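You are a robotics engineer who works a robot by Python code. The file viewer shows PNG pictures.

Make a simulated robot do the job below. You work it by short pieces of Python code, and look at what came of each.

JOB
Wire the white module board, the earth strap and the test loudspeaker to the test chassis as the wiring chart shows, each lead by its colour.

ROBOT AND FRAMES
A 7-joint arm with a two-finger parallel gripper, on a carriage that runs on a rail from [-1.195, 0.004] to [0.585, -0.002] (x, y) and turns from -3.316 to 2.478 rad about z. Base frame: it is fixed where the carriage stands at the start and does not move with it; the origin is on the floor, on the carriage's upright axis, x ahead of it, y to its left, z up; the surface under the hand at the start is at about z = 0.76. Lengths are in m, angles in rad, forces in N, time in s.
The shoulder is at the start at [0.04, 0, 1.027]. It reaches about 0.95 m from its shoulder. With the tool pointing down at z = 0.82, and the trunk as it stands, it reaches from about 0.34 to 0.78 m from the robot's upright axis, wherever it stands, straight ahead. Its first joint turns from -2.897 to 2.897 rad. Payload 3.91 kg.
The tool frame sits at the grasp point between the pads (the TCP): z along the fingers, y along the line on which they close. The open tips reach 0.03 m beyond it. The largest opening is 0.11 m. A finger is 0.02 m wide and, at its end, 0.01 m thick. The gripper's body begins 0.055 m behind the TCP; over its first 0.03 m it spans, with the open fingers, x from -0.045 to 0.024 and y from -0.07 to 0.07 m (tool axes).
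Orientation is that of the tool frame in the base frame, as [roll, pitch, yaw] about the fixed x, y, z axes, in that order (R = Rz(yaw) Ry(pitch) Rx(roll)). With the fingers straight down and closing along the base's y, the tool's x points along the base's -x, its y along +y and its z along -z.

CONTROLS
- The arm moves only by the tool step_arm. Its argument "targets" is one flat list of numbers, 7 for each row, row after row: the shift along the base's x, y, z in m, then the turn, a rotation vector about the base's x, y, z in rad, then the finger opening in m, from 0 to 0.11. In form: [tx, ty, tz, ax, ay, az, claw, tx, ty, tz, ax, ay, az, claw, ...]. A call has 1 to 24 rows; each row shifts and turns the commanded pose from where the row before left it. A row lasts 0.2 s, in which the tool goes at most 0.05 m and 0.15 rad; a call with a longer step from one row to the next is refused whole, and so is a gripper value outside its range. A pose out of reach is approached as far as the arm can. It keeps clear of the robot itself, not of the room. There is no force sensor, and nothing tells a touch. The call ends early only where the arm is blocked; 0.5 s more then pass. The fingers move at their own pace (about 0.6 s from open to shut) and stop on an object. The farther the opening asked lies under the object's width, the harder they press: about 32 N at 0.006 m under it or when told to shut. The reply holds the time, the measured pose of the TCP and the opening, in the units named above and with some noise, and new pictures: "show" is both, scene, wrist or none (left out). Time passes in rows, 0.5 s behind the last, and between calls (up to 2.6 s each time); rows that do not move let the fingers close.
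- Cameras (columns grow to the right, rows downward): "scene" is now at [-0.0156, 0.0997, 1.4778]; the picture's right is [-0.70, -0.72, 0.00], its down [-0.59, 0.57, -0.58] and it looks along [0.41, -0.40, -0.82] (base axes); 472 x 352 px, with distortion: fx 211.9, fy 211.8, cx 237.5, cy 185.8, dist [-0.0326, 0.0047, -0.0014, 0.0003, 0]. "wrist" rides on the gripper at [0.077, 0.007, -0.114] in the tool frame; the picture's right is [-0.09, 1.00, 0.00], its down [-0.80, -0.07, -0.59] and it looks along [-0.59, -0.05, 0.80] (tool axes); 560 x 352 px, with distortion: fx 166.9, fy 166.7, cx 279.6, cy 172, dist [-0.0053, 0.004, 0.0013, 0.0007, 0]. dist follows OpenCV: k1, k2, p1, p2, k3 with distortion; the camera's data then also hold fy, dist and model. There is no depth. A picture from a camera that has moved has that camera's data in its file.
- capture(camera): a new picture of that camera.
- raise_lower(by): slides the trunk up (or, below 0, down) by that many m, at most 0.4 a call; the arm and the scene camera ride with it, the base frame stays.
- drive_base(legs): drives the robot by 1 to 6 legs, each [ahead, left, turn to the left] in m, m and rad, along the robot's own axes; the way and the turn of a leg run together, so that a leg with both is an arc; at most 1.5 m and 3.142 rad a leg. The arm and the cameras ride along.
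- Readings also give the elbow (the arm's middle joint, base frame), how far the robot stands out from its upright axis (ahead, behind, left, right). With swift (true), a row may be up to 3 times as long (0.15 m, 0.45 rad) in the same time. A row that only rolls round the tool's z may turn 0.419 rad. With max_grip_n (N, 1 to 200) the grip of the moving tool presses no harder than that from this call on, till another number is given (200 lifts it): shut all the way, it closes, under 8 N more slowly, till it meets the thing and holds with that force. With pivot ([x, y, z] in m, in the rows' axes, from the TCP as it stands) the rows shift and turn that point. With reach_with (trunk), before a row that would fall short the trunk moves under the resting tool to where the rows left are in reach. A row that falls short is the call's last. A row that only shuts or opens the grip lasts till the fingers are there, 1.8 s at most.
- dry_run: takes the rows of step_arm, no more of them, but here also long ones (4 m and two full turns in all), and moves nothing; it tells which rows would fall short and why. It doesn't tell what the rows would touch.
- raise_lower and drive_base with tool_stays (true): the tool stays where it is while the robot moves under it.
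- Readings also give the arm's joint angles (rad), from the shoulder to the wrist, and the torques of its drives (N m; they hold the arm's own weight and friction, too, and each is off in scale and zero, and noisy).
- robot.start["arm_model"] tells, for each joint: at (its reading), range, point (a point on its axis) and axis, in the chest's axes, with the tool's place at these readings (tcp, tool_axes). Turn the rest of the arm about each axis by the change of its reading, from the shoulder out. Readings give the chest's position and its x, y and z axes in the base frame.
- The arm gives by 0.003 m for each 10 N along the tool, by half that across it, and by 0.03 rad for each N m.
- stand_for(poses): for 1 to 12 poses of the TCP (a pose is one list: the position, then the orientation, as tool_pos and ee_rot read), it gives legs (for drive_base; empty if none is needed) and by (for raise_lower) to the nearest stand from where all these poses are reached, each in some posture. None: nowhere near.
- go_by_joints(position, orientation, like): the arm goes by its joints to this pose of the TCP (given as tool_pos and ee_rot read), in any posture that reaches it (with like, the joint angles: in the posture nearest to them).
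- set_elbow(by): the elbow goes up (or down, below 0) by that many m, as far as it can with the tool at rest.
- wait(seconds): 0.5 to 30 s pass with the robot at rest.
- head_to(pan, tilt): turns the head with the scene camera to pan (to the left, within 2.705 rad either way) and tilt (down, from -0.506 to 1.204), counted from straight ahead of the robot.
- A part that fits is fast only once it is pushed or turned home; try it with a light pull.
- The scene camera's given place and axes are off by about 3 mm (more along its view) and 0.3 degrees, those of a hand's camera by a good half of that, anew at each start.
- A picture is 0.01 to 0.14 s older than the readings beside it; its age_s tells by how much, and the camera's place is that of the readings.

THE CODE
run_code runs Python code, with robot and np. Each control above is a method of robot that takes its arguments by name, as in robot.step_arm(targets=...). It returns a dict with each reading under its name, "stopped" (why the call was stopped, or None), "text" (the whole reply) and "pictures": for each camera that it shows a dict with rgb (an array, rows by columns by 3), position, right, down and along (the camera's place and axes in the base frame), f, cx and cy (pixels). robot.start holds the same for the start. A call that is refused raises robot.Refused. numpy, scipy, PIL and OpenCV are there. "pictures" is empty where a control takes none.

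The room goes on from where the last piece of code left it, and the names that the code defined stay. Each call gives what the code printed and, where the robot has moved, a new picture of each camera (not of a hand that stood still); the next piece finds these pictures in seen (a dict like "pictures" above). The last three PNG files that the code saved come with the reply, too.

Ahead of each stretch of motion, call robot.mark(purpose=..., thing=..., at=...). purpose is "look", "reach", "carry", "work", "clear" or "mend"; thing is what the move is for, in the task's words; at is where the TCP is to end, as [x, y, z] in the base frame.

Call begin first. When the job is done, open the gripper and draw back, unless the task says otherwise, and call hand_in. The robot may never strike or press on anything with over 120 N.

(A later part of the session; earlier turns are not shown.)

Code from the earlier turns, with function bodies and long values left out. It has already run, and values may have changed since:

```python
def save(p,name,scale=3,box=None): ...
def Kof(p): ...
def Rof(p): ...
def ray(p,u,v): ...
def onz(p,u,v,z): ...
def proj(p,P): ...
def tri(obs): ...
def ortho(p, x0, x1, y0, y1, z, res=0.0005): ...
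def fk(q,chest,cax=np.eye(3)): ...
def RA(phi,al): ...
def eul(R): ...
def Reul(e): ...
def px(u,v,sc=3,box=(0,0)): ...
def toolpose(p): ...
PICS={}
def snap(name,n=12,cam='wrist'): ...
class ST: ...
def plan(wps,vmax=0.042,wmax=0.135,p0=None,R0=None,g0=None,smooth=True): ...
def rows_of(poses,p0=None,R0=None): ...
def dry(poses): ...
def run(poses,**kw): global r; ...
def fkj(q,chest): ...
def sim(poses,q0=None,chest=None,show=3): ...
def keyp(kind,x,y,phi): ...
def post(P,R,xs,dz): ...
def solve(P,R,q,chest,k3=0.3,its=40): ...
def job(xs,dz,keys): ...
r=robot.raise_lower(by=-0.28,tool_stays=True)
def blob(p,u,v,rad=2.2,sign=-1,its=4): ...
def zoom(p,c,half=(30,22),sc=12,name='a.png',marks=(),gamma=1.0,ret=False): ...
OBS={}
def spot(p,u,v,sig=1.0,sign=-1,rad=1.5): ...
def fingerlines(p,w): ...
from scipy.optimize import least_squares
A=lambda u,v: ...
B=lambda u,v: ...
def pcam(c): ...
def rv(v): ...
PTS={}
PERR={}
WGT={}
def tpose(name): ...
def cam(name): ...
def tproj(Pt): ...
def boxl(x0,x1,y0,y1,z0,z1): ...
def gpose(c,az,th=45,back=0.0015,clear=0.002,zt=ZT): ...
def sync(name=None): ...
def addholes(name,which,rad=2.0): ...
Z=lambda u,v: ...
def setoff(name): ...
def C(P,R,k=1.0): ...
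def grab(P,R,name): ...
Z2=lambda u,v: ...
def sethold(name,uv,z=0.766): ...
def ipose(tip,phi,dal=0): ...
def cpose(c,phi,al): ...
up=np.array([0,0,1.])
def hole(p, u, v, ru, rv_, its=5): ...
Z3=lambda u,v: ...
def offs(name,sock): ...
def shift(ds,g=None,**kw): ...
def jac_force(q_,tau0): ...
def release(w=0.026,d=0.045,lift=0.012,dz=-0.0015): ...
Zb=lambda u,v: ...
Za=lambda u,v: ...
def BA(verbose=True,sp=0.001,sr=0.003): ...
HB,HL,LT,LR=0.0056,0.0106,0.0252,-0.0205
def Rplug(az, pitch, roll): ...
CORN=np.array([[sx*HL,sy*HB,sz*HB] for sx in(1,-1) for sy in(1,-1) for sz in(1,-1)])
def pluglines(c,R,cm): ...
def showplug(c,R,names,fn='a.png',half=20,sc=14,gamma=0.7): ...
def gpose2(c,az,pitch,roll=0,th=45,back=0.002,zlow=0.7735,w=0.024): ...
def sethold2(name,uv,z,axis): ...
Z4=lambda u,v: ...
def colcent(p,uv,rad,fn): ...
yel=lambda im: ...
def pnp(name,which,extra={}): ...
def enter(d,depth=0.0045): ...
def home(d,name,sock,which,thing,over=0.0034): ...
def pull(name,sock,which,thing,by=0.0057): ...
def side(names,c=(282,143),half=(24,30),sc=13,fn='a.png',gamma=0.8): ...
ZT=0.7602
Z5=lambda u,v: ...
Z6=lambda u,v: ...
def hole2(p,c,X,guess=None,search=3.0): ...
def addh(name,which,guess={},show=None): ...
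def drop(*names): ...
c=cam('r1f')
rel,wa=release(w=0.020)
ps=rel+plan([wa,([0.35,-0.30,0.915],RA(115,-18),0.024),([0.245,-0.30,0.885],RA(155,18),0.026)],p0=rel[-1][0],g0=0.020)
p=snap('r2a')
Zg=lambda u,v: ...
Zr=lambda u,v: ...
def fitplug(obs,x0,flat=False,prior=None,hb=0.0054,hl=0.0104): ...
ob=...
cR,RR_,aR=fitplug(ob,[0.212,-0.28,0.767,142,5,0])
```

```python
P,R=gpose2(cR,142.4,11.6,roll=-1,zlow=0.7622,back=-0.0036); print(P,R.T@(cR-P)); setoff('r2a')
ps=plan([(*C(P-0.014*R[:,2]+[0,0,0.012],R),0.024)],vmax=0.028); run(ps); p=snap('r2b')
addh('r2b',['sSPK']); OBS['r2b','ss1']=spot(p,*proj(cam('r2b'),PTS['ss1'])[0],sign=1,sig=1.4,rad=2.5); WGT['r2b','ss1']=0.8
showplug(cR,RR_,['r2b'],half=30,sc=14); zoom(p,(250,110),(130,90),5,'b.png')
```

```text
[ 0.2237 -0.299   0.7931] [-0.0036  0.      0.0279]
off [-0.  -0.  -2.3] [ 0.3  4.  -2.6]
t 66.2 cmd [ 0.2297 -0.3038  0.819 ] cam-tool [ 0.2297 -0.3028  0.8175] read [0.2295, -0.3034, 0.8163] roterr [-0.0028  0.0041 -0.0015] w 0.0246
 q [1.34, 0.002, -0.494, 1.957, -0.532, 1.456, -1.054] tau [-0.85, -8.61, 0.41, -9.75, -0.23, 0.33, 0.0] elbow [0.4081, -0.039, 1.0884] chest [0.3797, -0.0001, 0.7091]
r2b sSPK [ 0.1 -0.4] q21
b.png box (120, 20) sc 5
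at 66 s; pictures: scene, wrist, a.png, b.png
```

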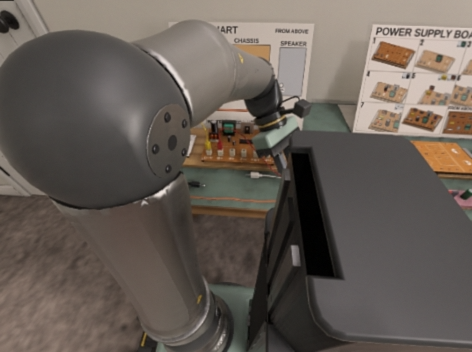

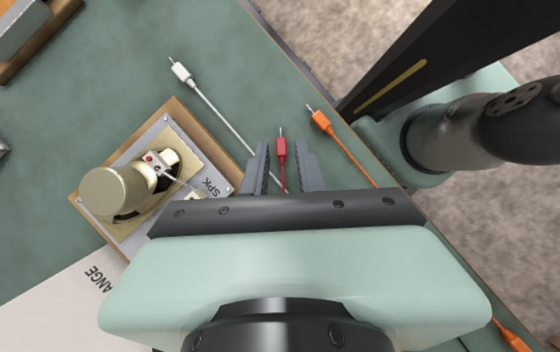

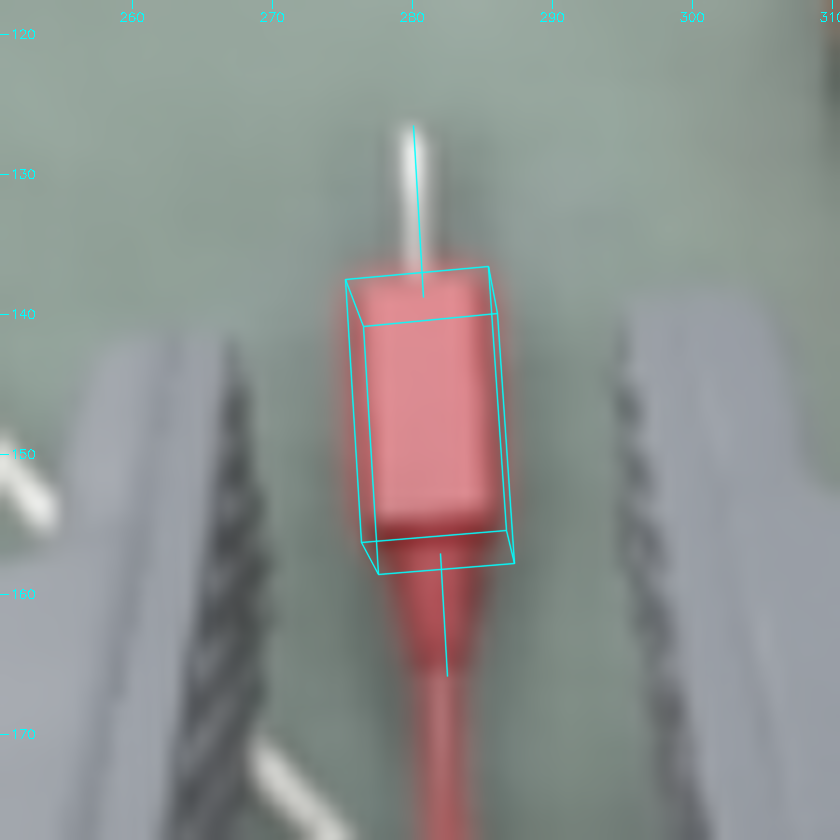

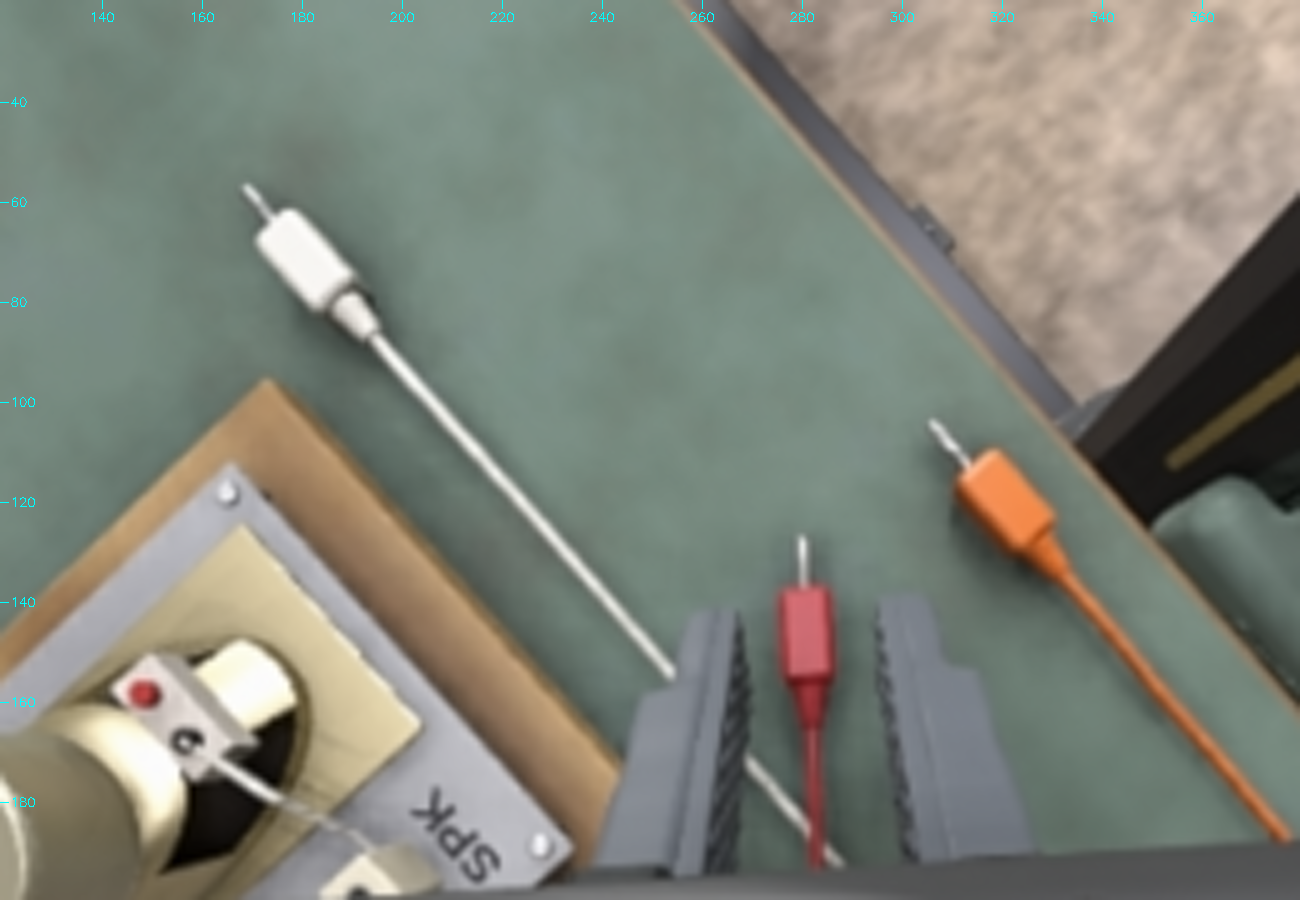

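```python
Zs=lambda u,v:px(u,v,5,(120,20))
del OBS['r2b','sSPK']
for n,a,b in [('t_or2',Zr(871,450),Zs(931,419)),('ss2',Zr(436,786),Zs(541,846))]:
    if n=='ss2': a=spot(PICS['r2a'],*a,sign=1,sig=1.3); b=spot(PICS['r2b'],*b,sign=1,sig=1.4)
    OBS['r2a',n]=a;OBS['r2b',n]=b;WGT['r2a',n]=WGT['r2b',n]=0.5
OBS['w1','ss2']=spot(PICS['w1'],306.5,141.3,sign=1,sig=0.8,rad=1); WGT['w1','ss2']=0.5
OBS['w1','t_or2']=(355,128.7); WGT['w1','t_or2']=0.6
OBS['r2b','bc2']=Zs(268,377); WGT['r2b','bc2']=0.7
BA(False)
ob['r2b']=[('tip',(280,126.4)),('rel',(282,165.6)),('flt',(275.6,137.3)),('frt',(285.4,136.8)),('blt',(276.7,155.9)),('brt',(286.2,155.2))]
cR,RR_,aR=fitplug(ob,[0.214,-0.291,0.767,142,11,0],prior=lambda c,R:[((CORN@R.T+c)[:,2].min()-0.7605)/0.0004]); setoff('r2b')
P,R=gpose2(cR,aR[0],aR[1],roll=-1,zlow=0.7622,back=-0.0036)
p=grab(P,R,'r2c')
for n in ['ss1','ss2']:
    uv=proj(cam('r2c'),PTS[n])[0]; print(n,uv)
    if uv[1]<193: OBS['r2c',n]=spot(p,*uv,sign=1,sig=1.5,rad=2.5); WGT['r2c',n]=0.6
print(proj(cam('r2c'),PTS['t_or2']),proj(cam('r2c'),PTS['bc2']))
showplug(cR,RR_,['r2c'],half=28,sc=16); zoom(p,(245,130),(110,65),6,'b.png')
```

```text
plug [ 0.2139 -0.2913  0.7679] az,pitch,roll [142.1  11.   -1.4] sd [0.2 0.2 0.3 0.6 1.  2. ] cost 14.7 tip [ 0.1944 -0.2761  0.763 ] lowest corner 0.7602
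off [-0.1  0.9 -1.6] [-3.1  4.4 -1.6]
t 67.5 cmd [ 0.2237 -0.3003  0.7946] cam-tool [ 0.2254 -0.3002  0.7935] read [0.2236, -0.3004, 0.7916] roterr [-0.0005  0.0069 -0.0051] w 0.0109
 q [1.347, 0.031, -0.508, 2.002, -0.539, 1.398, -1.031] tau [-0.57, -8.89, 0.02, -9.9, -0.26, 0.44, 0.03] elbow [0.4133, -0.0495, 1.0896] chest [0.3797, -0.0001, 0.7091]
ss1 [146.786  117.5795]
ss2 [219.5022 198.3724]
[[308.6862 100.6789]] [[157.0022  92.2421]]
b.png box (135, 65) sc 6
at 68 s; pictures: scene, wrist, a.png, b.png
```

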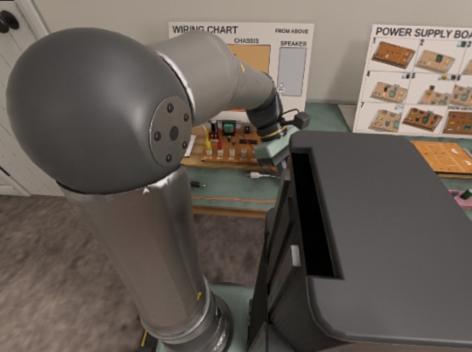

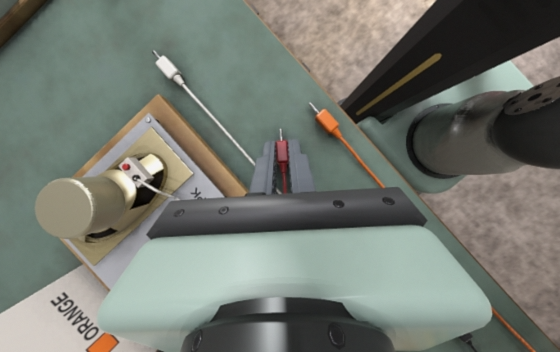

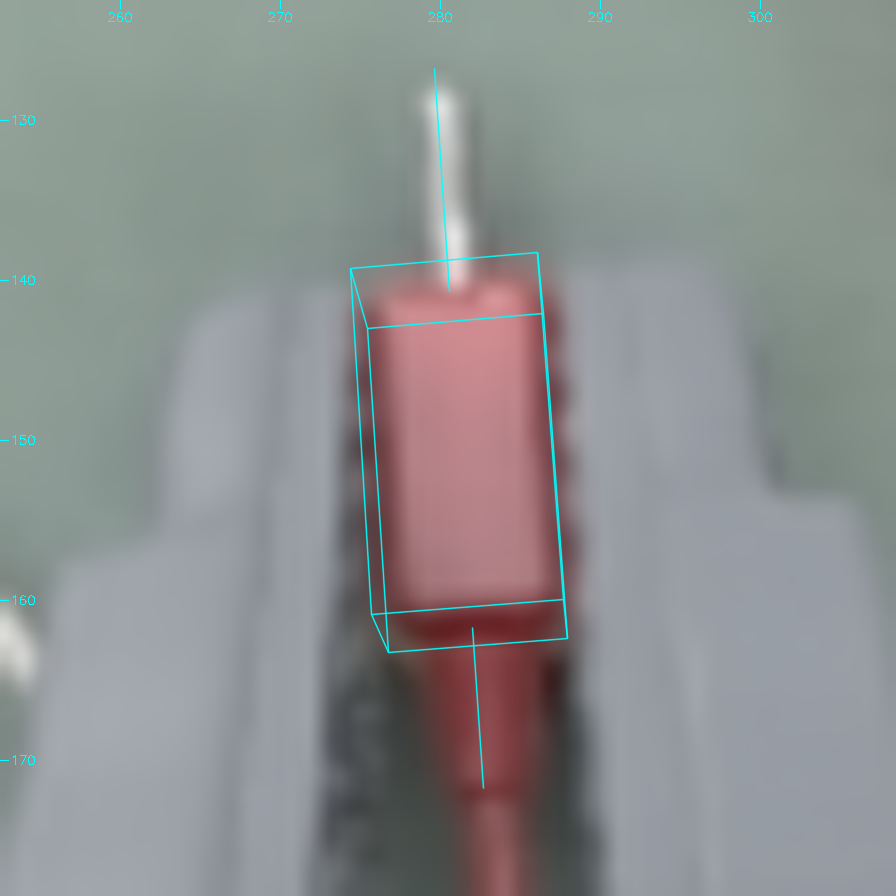

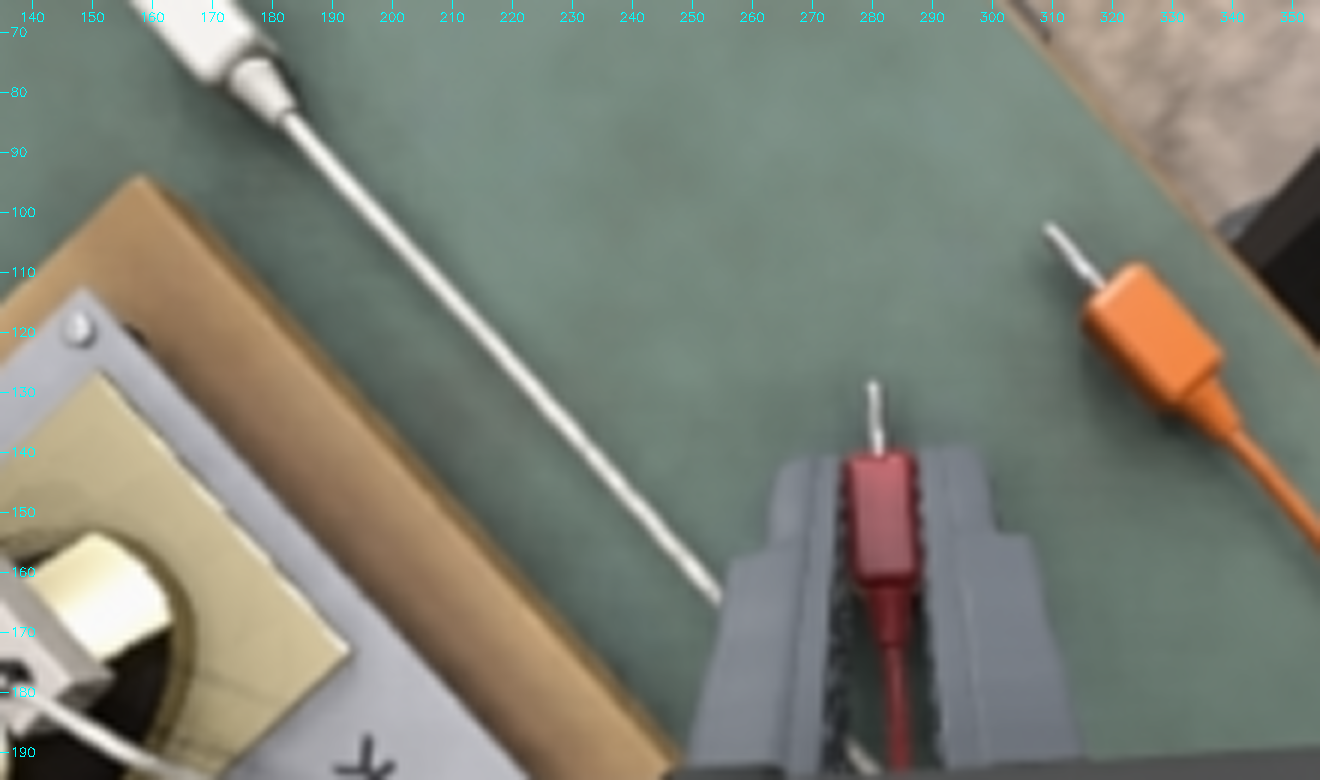

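```python
Zt=lambda u,v:px(u,v,6,(135,65))
OBS['r2c','t_or2']=Zt(1046,224); OBS['r2c','bc2']=Zt(141,172); OBS['r2c','ss1']=spot(PICS['r2c'],*Zt(79,330),sign=1,sig=1.5); WGT['r2c','t_or2']=0.5; WGT['r2c','bc2']=0.7
BA(False); print(PERR['r2c']*1e3)
tipz=(cR+RR_[:,0]*LT)[2]; print(tipz,proj(cam('r2c'),cR+RR_[:,0]*LT))
sethold2('r2c',(280.1,127.9),tipz,RR_[:,0]); setoff('r2c')
S=PTS['mB']
wps=[(*cpose([0.232,-0.292,0.80],140,25),0),(*cpose([0.30,-0.264,0.86],125,8),0),(*cpose([0.40,-0.258,0.885],88,0),0),(*cpose([0.51,-0.287,0.89],42,-8),0),(*cpose([0.561,-0.375,0.875],5,-28),0),(*cpose([0.553,-0.44,0.842],-10,-43),0),(*ipose(S+0.007*up,-12),0)]
ps=plan(wps,vmax=0.03,wmax=0.135); sim(ps,show=4); dry(ps); print(len(ps))
```

```text
[-0.5979  0.214   0.406   0.0323  0.4625  0.0553]
0.7630423436191455 [[279.9214 127.4945]]
hold {'tip': array([ 0.0143, -0.0002,  0.0471]), 'ax': array([0.7044, 0.    , 0.7098]), 'uv': array([280.1, 127.9]), 'th': np.float64(45.217694047265724)} relief px [[283.0214 172.8705]]
off [ 1.1  0.2 -0.7] [-0.5  7.3 -5. ]
0 [ 1.38 -0.04 -0.49  1.95 -0.45  1.44 -1.06] dq 0.09 wrist [ 0.31 -0.36  1.  ] elb [ 0.41 -0.02  1.09]
4 [ 1.45 -0.28 -0.33  1.91 -0.18  1.59 -0.74] dq 0.12 wrist [ 0.32 -0.28  1.1 ] elb [0.4  0.07 1.08]
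8 [ 1.55 -0.37 -0.09  1.93 -0.04  1.59 -0.11] dq 0.16 wrist [ 0.39 -0.26  1.12] elb [0.41 0.1  1.08]
12 [ 1.62 -0.38  0.18  1.92  0.01  1.54  0.59] dq 0.18 wrist [ 0.48 -0.25  1.12] elb [0.43 0.1  1.08]
16 [ 1.62 -0.26  0.42  1.82 -0.1   1.53  1.33] dq 0.19 wrist [ 0.57 -0.27  1.12] elb [0.44 0.06 1.09]
20 [ 1.44  0.09  0.52  1.59 -0.44  1.7   2.07] dq 0.16 wrist [ 0.67 -0.35  1.09] elb [ 0.45 -0.06  1.08]
24 [ 1.23  0.49  0.31  1.29 -0.67  1.97  2.36] dq 0.09 wrist [ 0.71 -0.49  0.99] elb [ 0.5  -0.2   1.03]
dry 24 every row is in reach
25
at 68 s; pictures: scene, wrist
```

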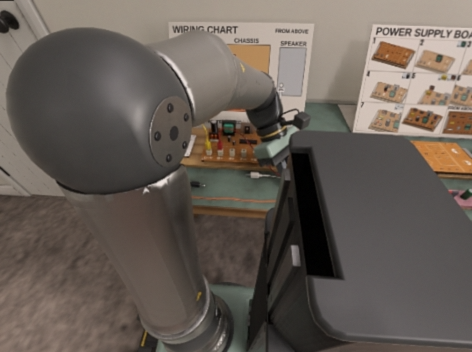

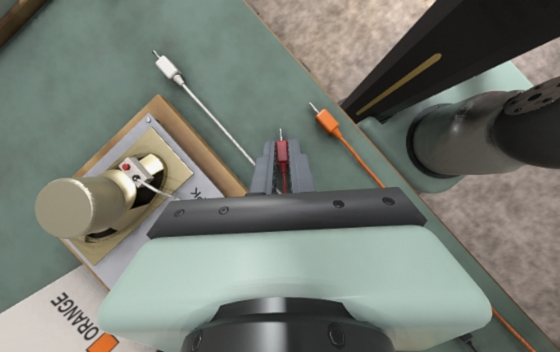

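```python
wps=[(*cpose([0.232,-0.292,0.80],140,25),0),(*cpose([0.30,-0.264,0.86],125,8),0),(*cpose([0.40,-0.258,0.885],88,0),0),(*cpose([0.51,-0.287,0.89],45,-8),0),(*cpose([0.561,-0.375,0.875],12,-28),0),(*cpose([0.553,-0.44,0.842],1,-43),0),(*ipose(S+0.007*up,0),0)]
ps=plan(wps,vmax=0.031,wmax=0.137); print(len(ps)); sim(ps,show=30); dry(ps)
robot.mark(purpose="carry",thing="red lead to module B+",at=list(map(float,ipose(S-0.0145*up,0)[0])))
run(ps); p=snap('r2d'); zoom(p,(270,125),(110,70),6,'a.png')
```

```text
23
0 [ 1.38 -0.04 -0.49  1.95 -0.45  1.44 -1.06] dq 0.09 wrist [ 0.31 -0.36  1.01] elb [ 0.41 -0.02  1.09]
22 [ 1.25  0.42  0.36  1.41 -0.75  1.85  2.25] dq 0.08 wrist [ 0.72 -0.45  1.  ] elb [ 0.49 -0.17  1.04]
dry 23 every row is in reach
t 72.6 cmd [ 0.5715 -0.4528  0.8495] cam-tool [ 0.5731 -0.451   0.8476] read [0.5703, -0.4508, 0.8488] roterr [-0.0047 -0.0007 -0.0057] w 0.0108
 q [1.391, 0.447, 0.581, 1.422, -0.81, 1.895, 2.313] tau [-0.7, -16.11, 2.3, -9.7, -0.33, 0.53, 0.08] elbow [0.4706, -0.1876, 1.0387] chest [0.3779, -0.0003, 0.7075]
a.png box (160, 55) sc 6
at 73 s; pictures: scene, wrist, a.png
```

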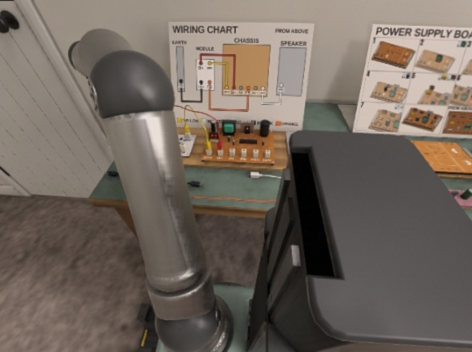

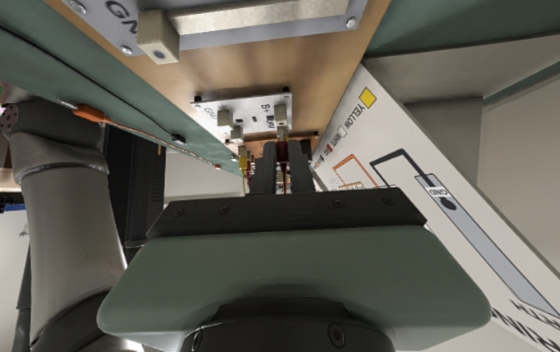

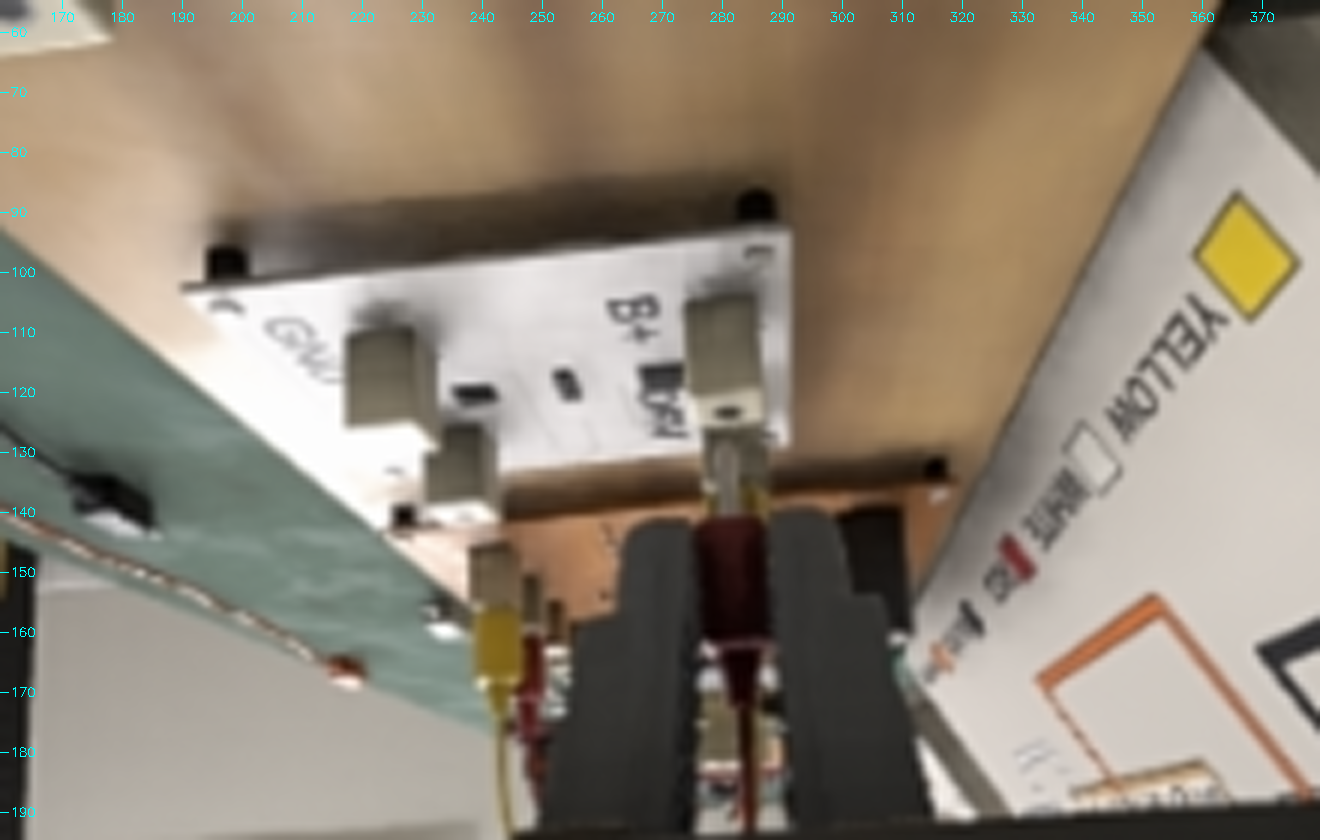

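```python
Zu=lambda u,v:px(u,v,6,(160,55))
addh('r2d',['mB','eGND'],guess=dict(mB=Zu(728,412),eGND=(159,55)),show='b.png')
OBS['r2d','k_ye']=colcent(PICS['r2d'],Zu(1245,258),14,yel); OBS['r2d','k_wh']=Zu(1092,457); OBS['r2d','k_red']=Zu(1017,558); OBS['r2d','k_o1']=Zu(1154,603)
OBS['r2d','es2']=spot(PICS['r2d'],*proj(cam('r2d'),PTS['es2'])[0],sign=1,sig=2,rad=3) if False else None; del OBS['r2d','es2']
BA(False); print(PERR['r2d']*1e3); sethold2('r2c',(280.1,127.9),tipz,RR_[:,0]); d=offs('r2d','mB'); setoff('r2d'); side(['r2c','r2d'],gamma=0.6)
```

```text
r2d mB [-0.6 -0.3] q91; eGND [-0.5  0. ] q96
[ 0.3581 -0.5278  0.5096 -0.6198  0.5408  0.4986]
hold {'tip': array([ 0.0143, -0.0002,  0.047 ]), 'ax': array([0.7044, 0.    , 0.7098]), 'uv': array([280.1, 127.9]), 'th': np.float64(45.21761913304631)} relief px [[283.0244 172.8752]]
tip-socket mm [1.99 1.07 5.66] along view -1.98 lateral -1.05 axis [ 0.0001 -0.0053 -1.    ]
off [ 1.9  1.3 -1.3] [-5.3 -0.2 -5.2]
at 73 s; pictures: b.png, a.png
```

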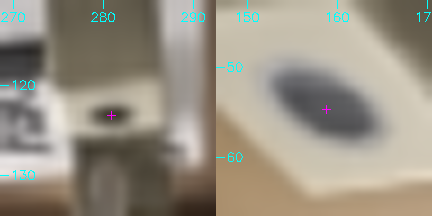

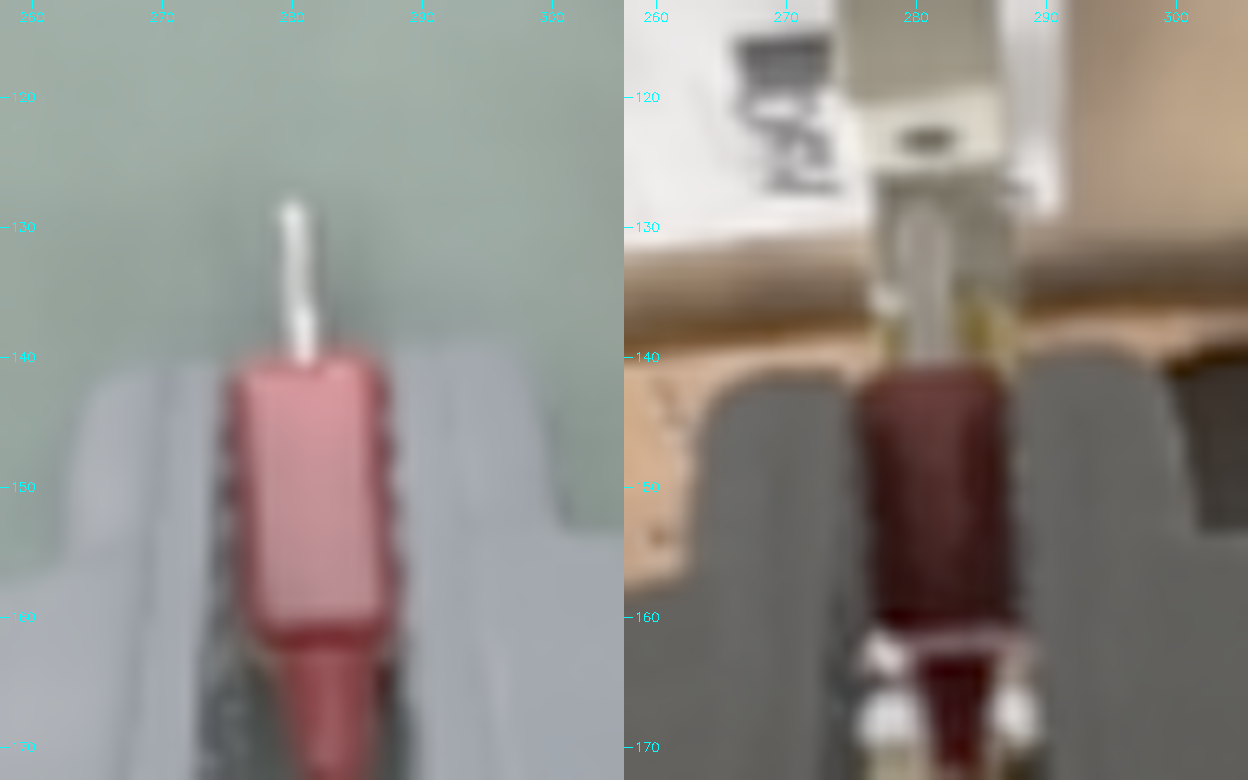

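```python
sethold2('r2c',(280.5,127.9),tipz,RR_[:,0]); d=offs('r2d','mB'); tau0=r['joint torques']
robot.mark(purpose="work",thing="press red plug into module B+",at=list(map(float,ipose(PTS['mB']-0.0145*up,0)[0])))
def pnp(name,which):
    addh(name,[n for n in which if not n.startswith('k_')])
    if 'k_ye' in which: OBS[name,'k_ye']=colcent(PICS[name],proj(cam(name),PTS['k_ye'])[0],14,yel)
    BA(False)
W_=['eGND','k_ye']
enter(d,0.0048); p=snap('r2e'); pnp('r2e',W_); d=offs('r2e','mB'); print('F',jac_force(r,tau0)); setoff('r2e'); side(['r2d','r2e'],gamma=0.6)
```

```text
hold {'tip': array([0.0143, 0.0002, 0.047 ]), 'ax': array([0.7044, 0.    , 0.7098]), 'uv': array([280.5, 127.9]), 'th': np.float64(45.21761913304631)} relief px [[283.4425 172.8791]]
tip-socket mm [1.98 0.67 5.69] along view -1.97 lateral -0.65 axis [ 0.0001 -0.0053 -1.    ]
t 74.3 cmd [ 0.5695 -0.4534  0.839 ] cam-tool [ 0.5709 -0.4526  0.8369] read [0.5692, -0.4528, 0.8381] roterr [-0.0027 -0.0005 -0.0066] w 0.0108
 q [1.393, 0.449, 0.572, 1.445, -0.808, 1.871, 2.325] tau [-0.91, -15.0, 2.65, -8.63, -0.12, 0.24, 0.07] elbow [0.4705, -0.1897, 1.0373] chest [0.3779, -0.0002, 0.7075]
r2e eGND [-0.3 -2.6] q128
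tip-socket mm [-0.78 -0.31 -4.59] along view 0.78 lateral 0.3 axis [ 0.0008 -0.0026 -1.    ]
F [-0.3212 -1.0387  2.7782]
off [ 1.2  0.8 -1.2] [-2.6 -0.9 -6.2]
at 74 s; pictures: scene, wrist, a.png
```

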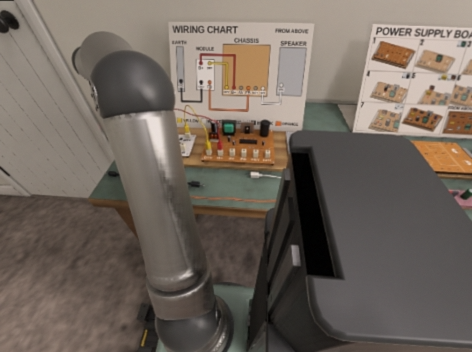

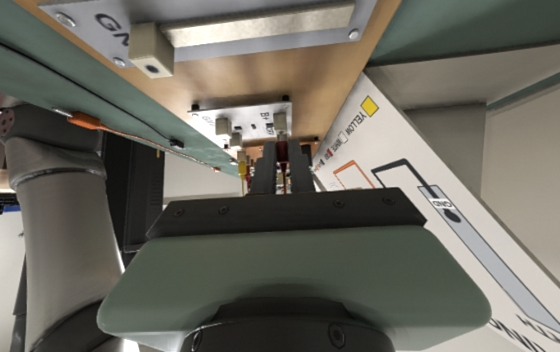

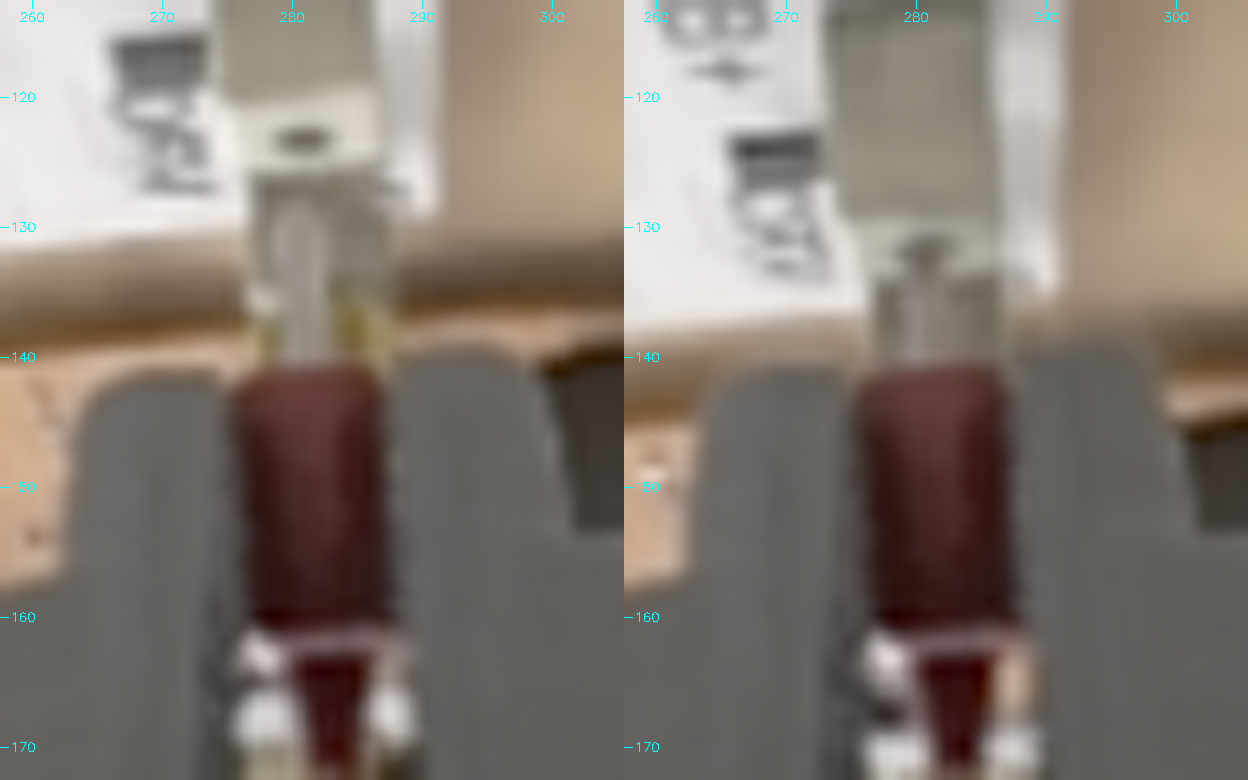

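```python
d,F=home(d,'r2f','mB',W_,'')
if d[2]<-0.0136:
    pull('r2g','mB',W_,'red plug in module B+',by=0.006); side(['r2f','r2g'],gamma=0.6)
else: side(['r2e','r2f'],gamma=0.6)
```

```text
t 75.3 cmd [ 0.5695 -0.4534  0.8257] cam-tool [ 0.5711 -0.4514  0.8274] read [0.5691, -0.454, 0.8278] roterr [-0.0029  0.0067 -0.0046] w 0.0108
 q [1.388, 0.456, 0.565, 1.464, -0.806, 1.855, 2.34] tau [-1.23, -12.07, 2.4, -7.34, 0.19, -0.82, 0.09] elbow [0.4737, -0.1866, 1.0367] chest [0.3778, 0.0, 0.7075]
r2f eGND [-3.  -0.5] q113
tip-socket mm [ -1.04  -0.23 -14.77] along view 1.04 lateral 0.19 axis [-0.0066 -0.0029 -1.    ]
F [-1.2063  0.6231  8.6925]
off [1.2 1.  1.8] [-2.9  6.6 -4.2]
t 75.8 cmd [ 0.5695 -0.4534  0.8317] cam-tool [ 0.5706 -0.453   0.8276] read [0.5689, -0.454, 0.828] roterr [-0.002  -0.0012 -0.004 ] w 0.0108
 q [1.389, 0.45, 0.565, 1.466, -0.801, 1.848, 2.337] tau [-0.65, -17.51, 3.32, -11.09, -0.53, 1.02, 0.02] elbow [0.4734, -0.1902, 1.0372] chest [0.3779, -0.0004, 0.7072]
r2g eGND [ 1.  -0.3] q117
tip-socket mm [ -0.86  -0.35 -14.74] along view 0.86 lateral 0.33 axis [ 0.0013 -0.0018 -1.    ]
F [-1.1414  0.6335 -3.6542]
off [ 1.1  0.8 -4. ] [-1.8 -1.3 -4. ]
at 76 s; pictures: scene, wrist, a.png
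```

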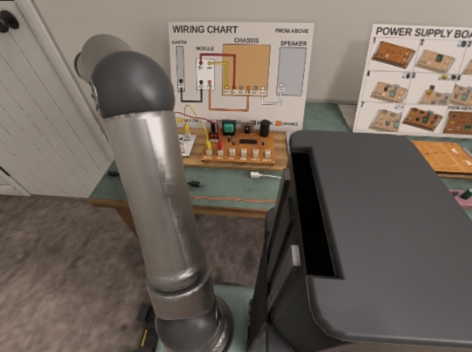

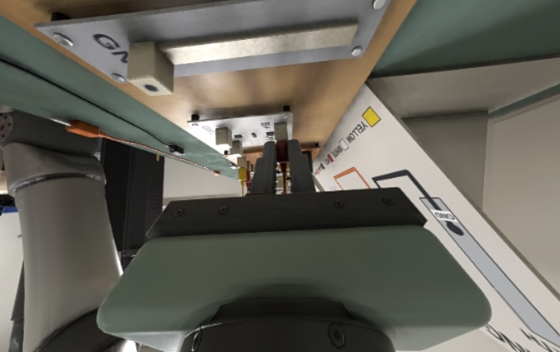

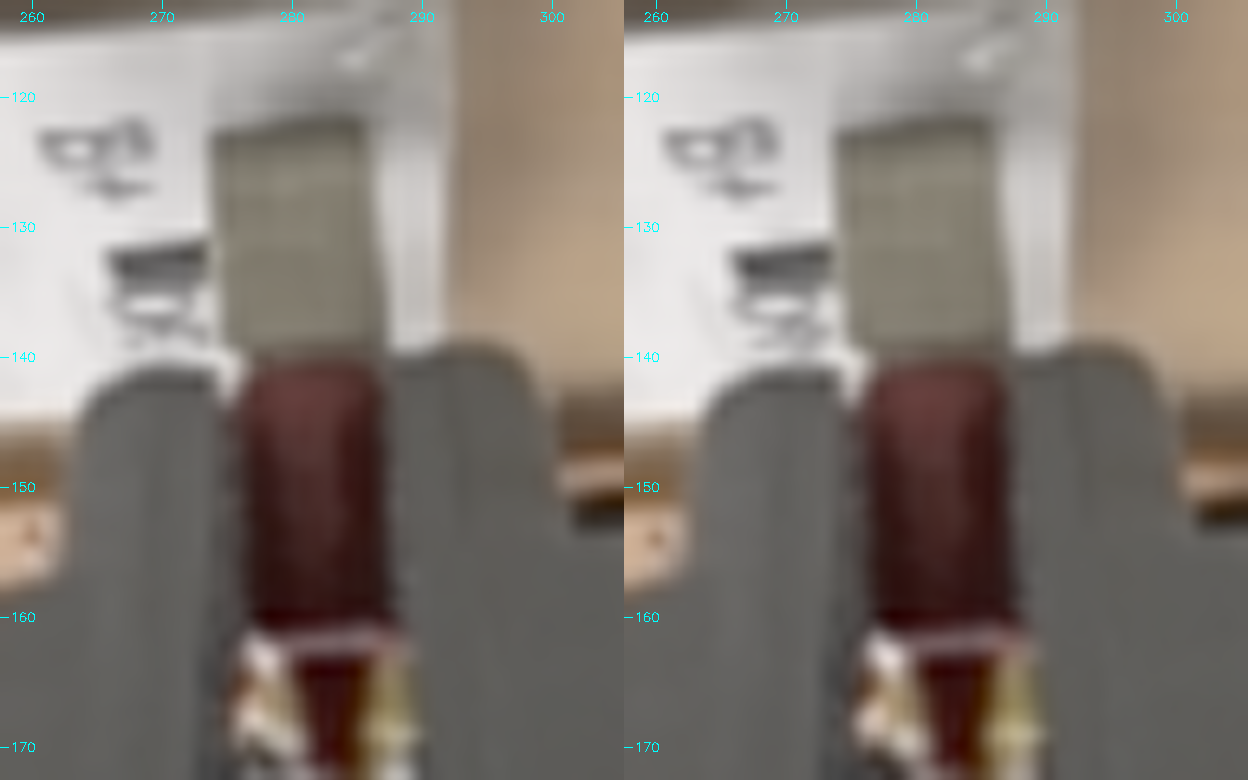

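```python
drop('r2e','r2f','r2g','r1f','r1d','y2g','y1h','y1d')
for k in [k for k in OBS if k[1]=='bc' and k[0] not in ('y2a','y2b')]: del OBS[k]
ob={'y2a':[('tip',Zb(750,88)),('rel',Zb(678,236))]}
cK,RK,aK=fitplug(ob,[0.678,-0.297,0.766,-5,0,0],flat=True)
P,R=gpose(cK,aK[0],clear=0.002,back=0.0015,zt=ZT)
rel,wa=release()
ps=rel+plan([wa,([0.635,-0.375,0.88],RA(-2,-8),0.026),([0.655,-0.305,0.85],RA(aK[0],36),0.026),(P+[-0.002,0,0.024],R,0.025,0.025)],p0=rel[-1][0],g0=0.026)
sim(ps,show=5); dry(ps)
robot.mark(purpose="clear",thing="red plug in module B+",at=list(map(float,wa[0])))
run(ps[:6]); snap('r2h')
robot.mark(purpose="reach",thing="black lead, earth-end plug",at=list(map(float,P)))
run(ps[6:]); p=snap('k1a')
zoom(PICS['r2h'],(270,115),(110,85),6,'a.png'); zoom(p,(350,125),(110,75),6,'b.png',gamma=0.7)
```

```text
plug [ 0.683  -0.2991  0.7661] az,pitch,roll [-3.7  0.   0. ] sd [0.5 0.7 0.1 1.6 0.1 0.1] cost 0.0 tip [ 0.7082 -0.3007  0.7661] lowest corner 0.7605
0 [ 1.38  0.45  0.55  1.45 -0.8   1.86  2.32] dq 0.02 wrist [ 0.71 -0.45  0.98] elb [ 0.47 -0.19  1.03]
5 [ 1.28  0.4   0.46  1.29 -0.6   1.87  2.28] dq 0.12 wrist [ 0.73 -0.44  1.05] elb [ 0.49 -0.17  1.04]
10 [1.34 0.02 0.32 1.66 0.05 1.41 2.15] dq 0.13 wrist [ 0.63 -0.35  1.08] elb [ 0.44 -0.04  1.09]
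15 [ 1.3  -0.2   0.08  2.12  0.76  1.05  1.65] dq 0.14 wrist [ 0.53 -0.29  1.  ] elb [0.41 0.04 1.09]
16 [ 1.28 -0.18  0.05  2.22  0.92  0.97  1.48] dq 0.17 wrist [ 0.52 -0.29  0.96] elb [0.41 0.03 1.09]
dry 17 every row is in reach
t 77.5 cmd [ 0.6154 -0.4379  0.8775] cam-tool [ 0.6156 -0.437   0.8767] read [0.6152, -0.4393, 0.8766] roterr [-0.0068  0.0002 -0.0069] w 0.0255
 q [1.344, 0.41, 0.567, 1.307, -0.63, 1.874, 2.314] tau [-0.3, -15.36, 2.9, -10.23, -0.15, 0.38, 0.02] elbow [0.4785, -0.1744, 1.0442] chest [0.3779, -0.0003, 0.7075]
t 80.2 cmd [ 0.6654 -0.2981  0.8145] cam-tool [ 0.6649 -0.2982  0.8129] read [0.6653, -0.2998, 0.8127] roterr [ 0.0035 -0.0016 -0.0021] w 0.0255
 q [1.623, -0.194, 0.347, 2.231, 0.983, 1.026, 1.421] tau [-0.2, -5.81, -0.94, -10.41, 0.64, 0.28, 0.01] elbow [0.4363, 0.0371, 1.0884] chest [0.3779, -0.0003, 0.7077]
a.png box (160, 30) sc 6
b.png box (240, 50) sc 6
at 80 s; pictures: scene, wrist, a.png, b.png
```

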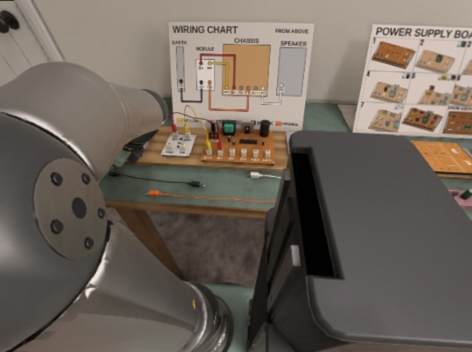

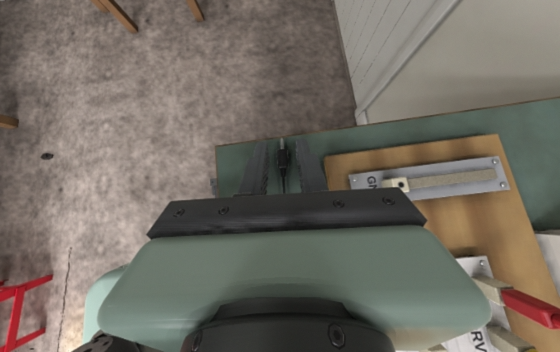

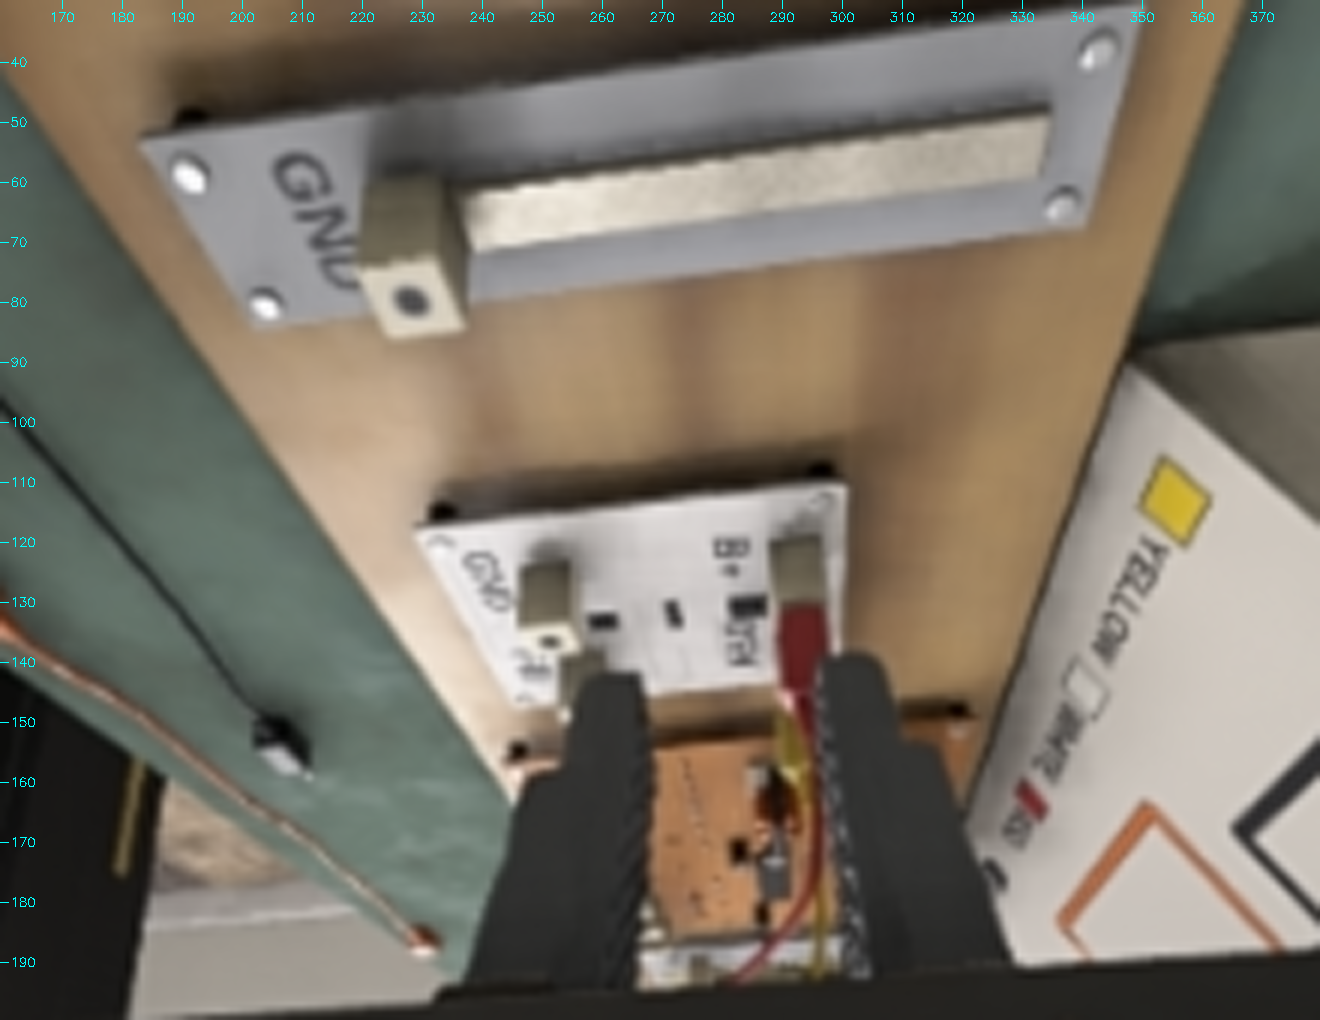

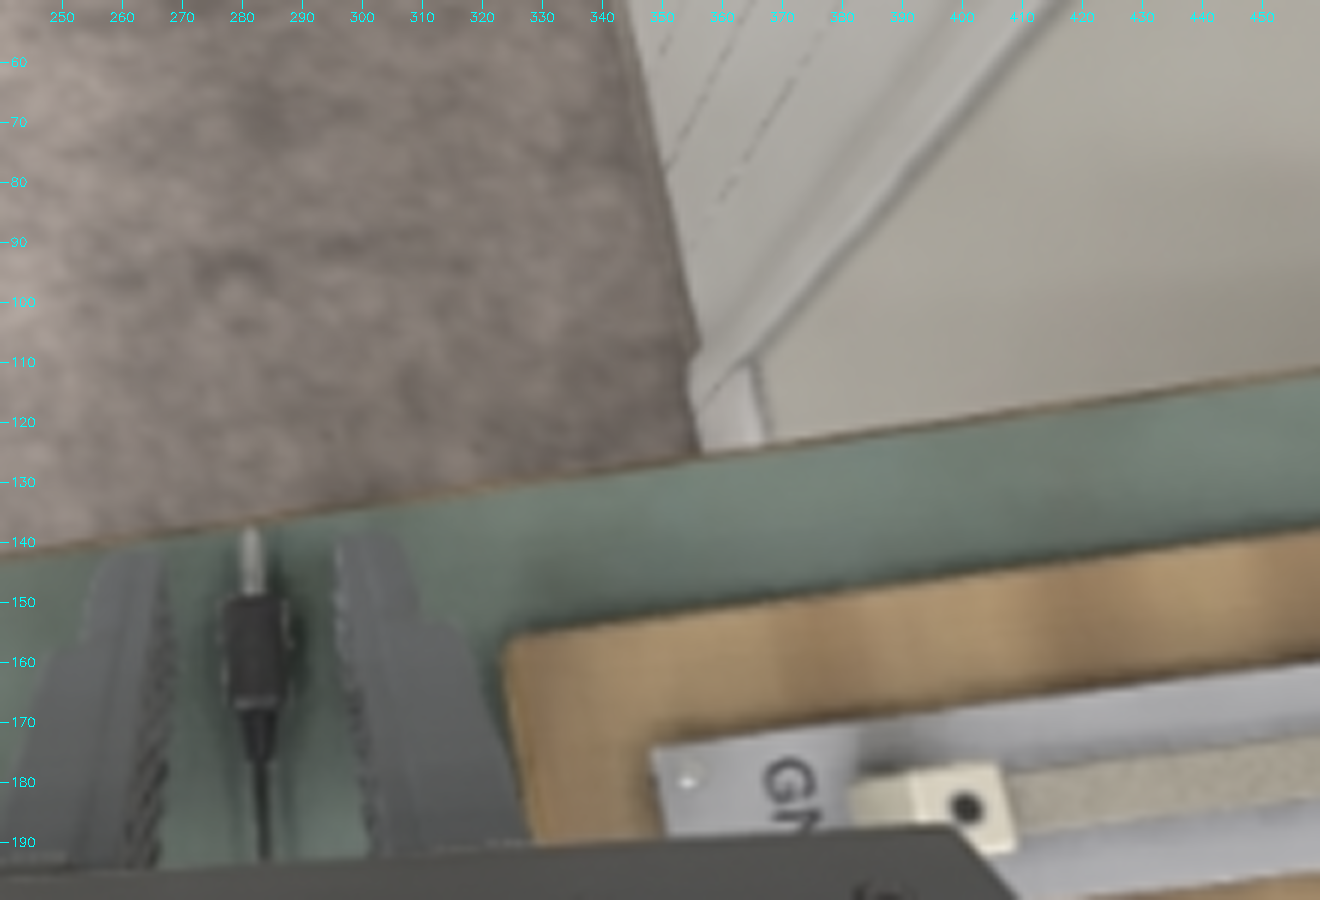

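```python
Zk=lambda u,v:px(u,v,6,(240,50))
addh('r2h',['eGND','mGND']); OBS['r2h','k_ye']=colcent(PICS['r2h'],proj(cam('r2h'),PTS['k_ye'])[0],12,yel)
addh('k1a',['eGND'])
def addscrews(name,which,w=0.8):
    for n in which:
        uv=proj(cam(name),PTS[n])[0]; OBS[name,n]=spot(PICS[name],*uv,sign=1,sig=1.4,rad=2.5); WGT[name,n]=w; print(n,np.round(np.array(OBS[name,n])-uv,1))
addscrews('k1a',['es1','es2'])
BA(False); print(PERR['k1a']*1e3)
ob={'y2a':[('tip',Zb(750,88)),('rel',Zb(678,236))],'k1a':[('tip',Zk(251,526)),('rel',Zk(261,760)),('flt',Zk(223,596)),('frt',Zk(282,592)),('blt',Zk(229,711)),('brt',Zk(288,707))]}
cK,RK,aK=fitplug(ob,[0.683,-0.299,0.766,-4,0,0],flat=True); setoff('k1a')
P,R=gpose(cK,aK[0],clear=0.0022,back=0.001,zt=ZT)
p=grab(P,R,'k1b'); addscrews('k1b',['es1','es2']); print(proj(cam('k1b'),PTS['eGND'])); BA(False); setoff('k1b')
showplug(cK,RK,['k1b'],half=28,sc=16,gamma=0.5); print(proj(cam('k1b'),cK+RK[:,0]*LT)); zoom(p,(282,150),(28,28),16,'b.png',gamma=0.5)
```

```text
r2h eGND [-0.6  1.4] q118; mGND [-0.7  0.4] q109
k1a eGND [-0.1  2. ] q123
es1 [-0.2  1.6]
es2 [-0.5  1.7]
[ 0.9712 -0.2759  0.2162 -0.44   -0.0419  0.6707]
plug [ 0.6828 -0.2988  0.7661] az,pitch,roll [-4.5 -0.  -0. ] sd [0.2 0.2 0.1 0.8 0.1 0.1] cost 2.1 tip [ 0.7079 -0.3008  0.7661] lowest corner 0.7605
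off [ 0.5 -0.4 -1.4] [ 3.  -1.7 -1.4]
t 81.4 cmd [ 0.6672 -0.2973  0.7921] cam-tool [ 0.6677 -0.2969  0.7914] read [0.6664, -0.2971, 0.7914] roterr [ 0.0053 -0.0052 -0.0055] w 0.0112
 q [1.609, -0.175, 0.347, 2.279, 1.019, 0.965, 1.375] tau [-0.85, -5.57, -0.63, -9.92, 0.63, 0.19, 0.0] elbow [0.4327, 0.0298, 1.0902] chest [0.3779, -0.0003, 0.7077]
es1 [-0.5 -0.7]
es2 [-0.6 -0.8]
[[422.8088 181.5353]]
off [ 0.1  0.2 -0.7] [ 5.3 -5.2 -5.9]
[[280.9595 131.2341]]
b.png box (254, 122) sc 16
at 81 s; pictures: scene, wrist, a.png, b.png
```

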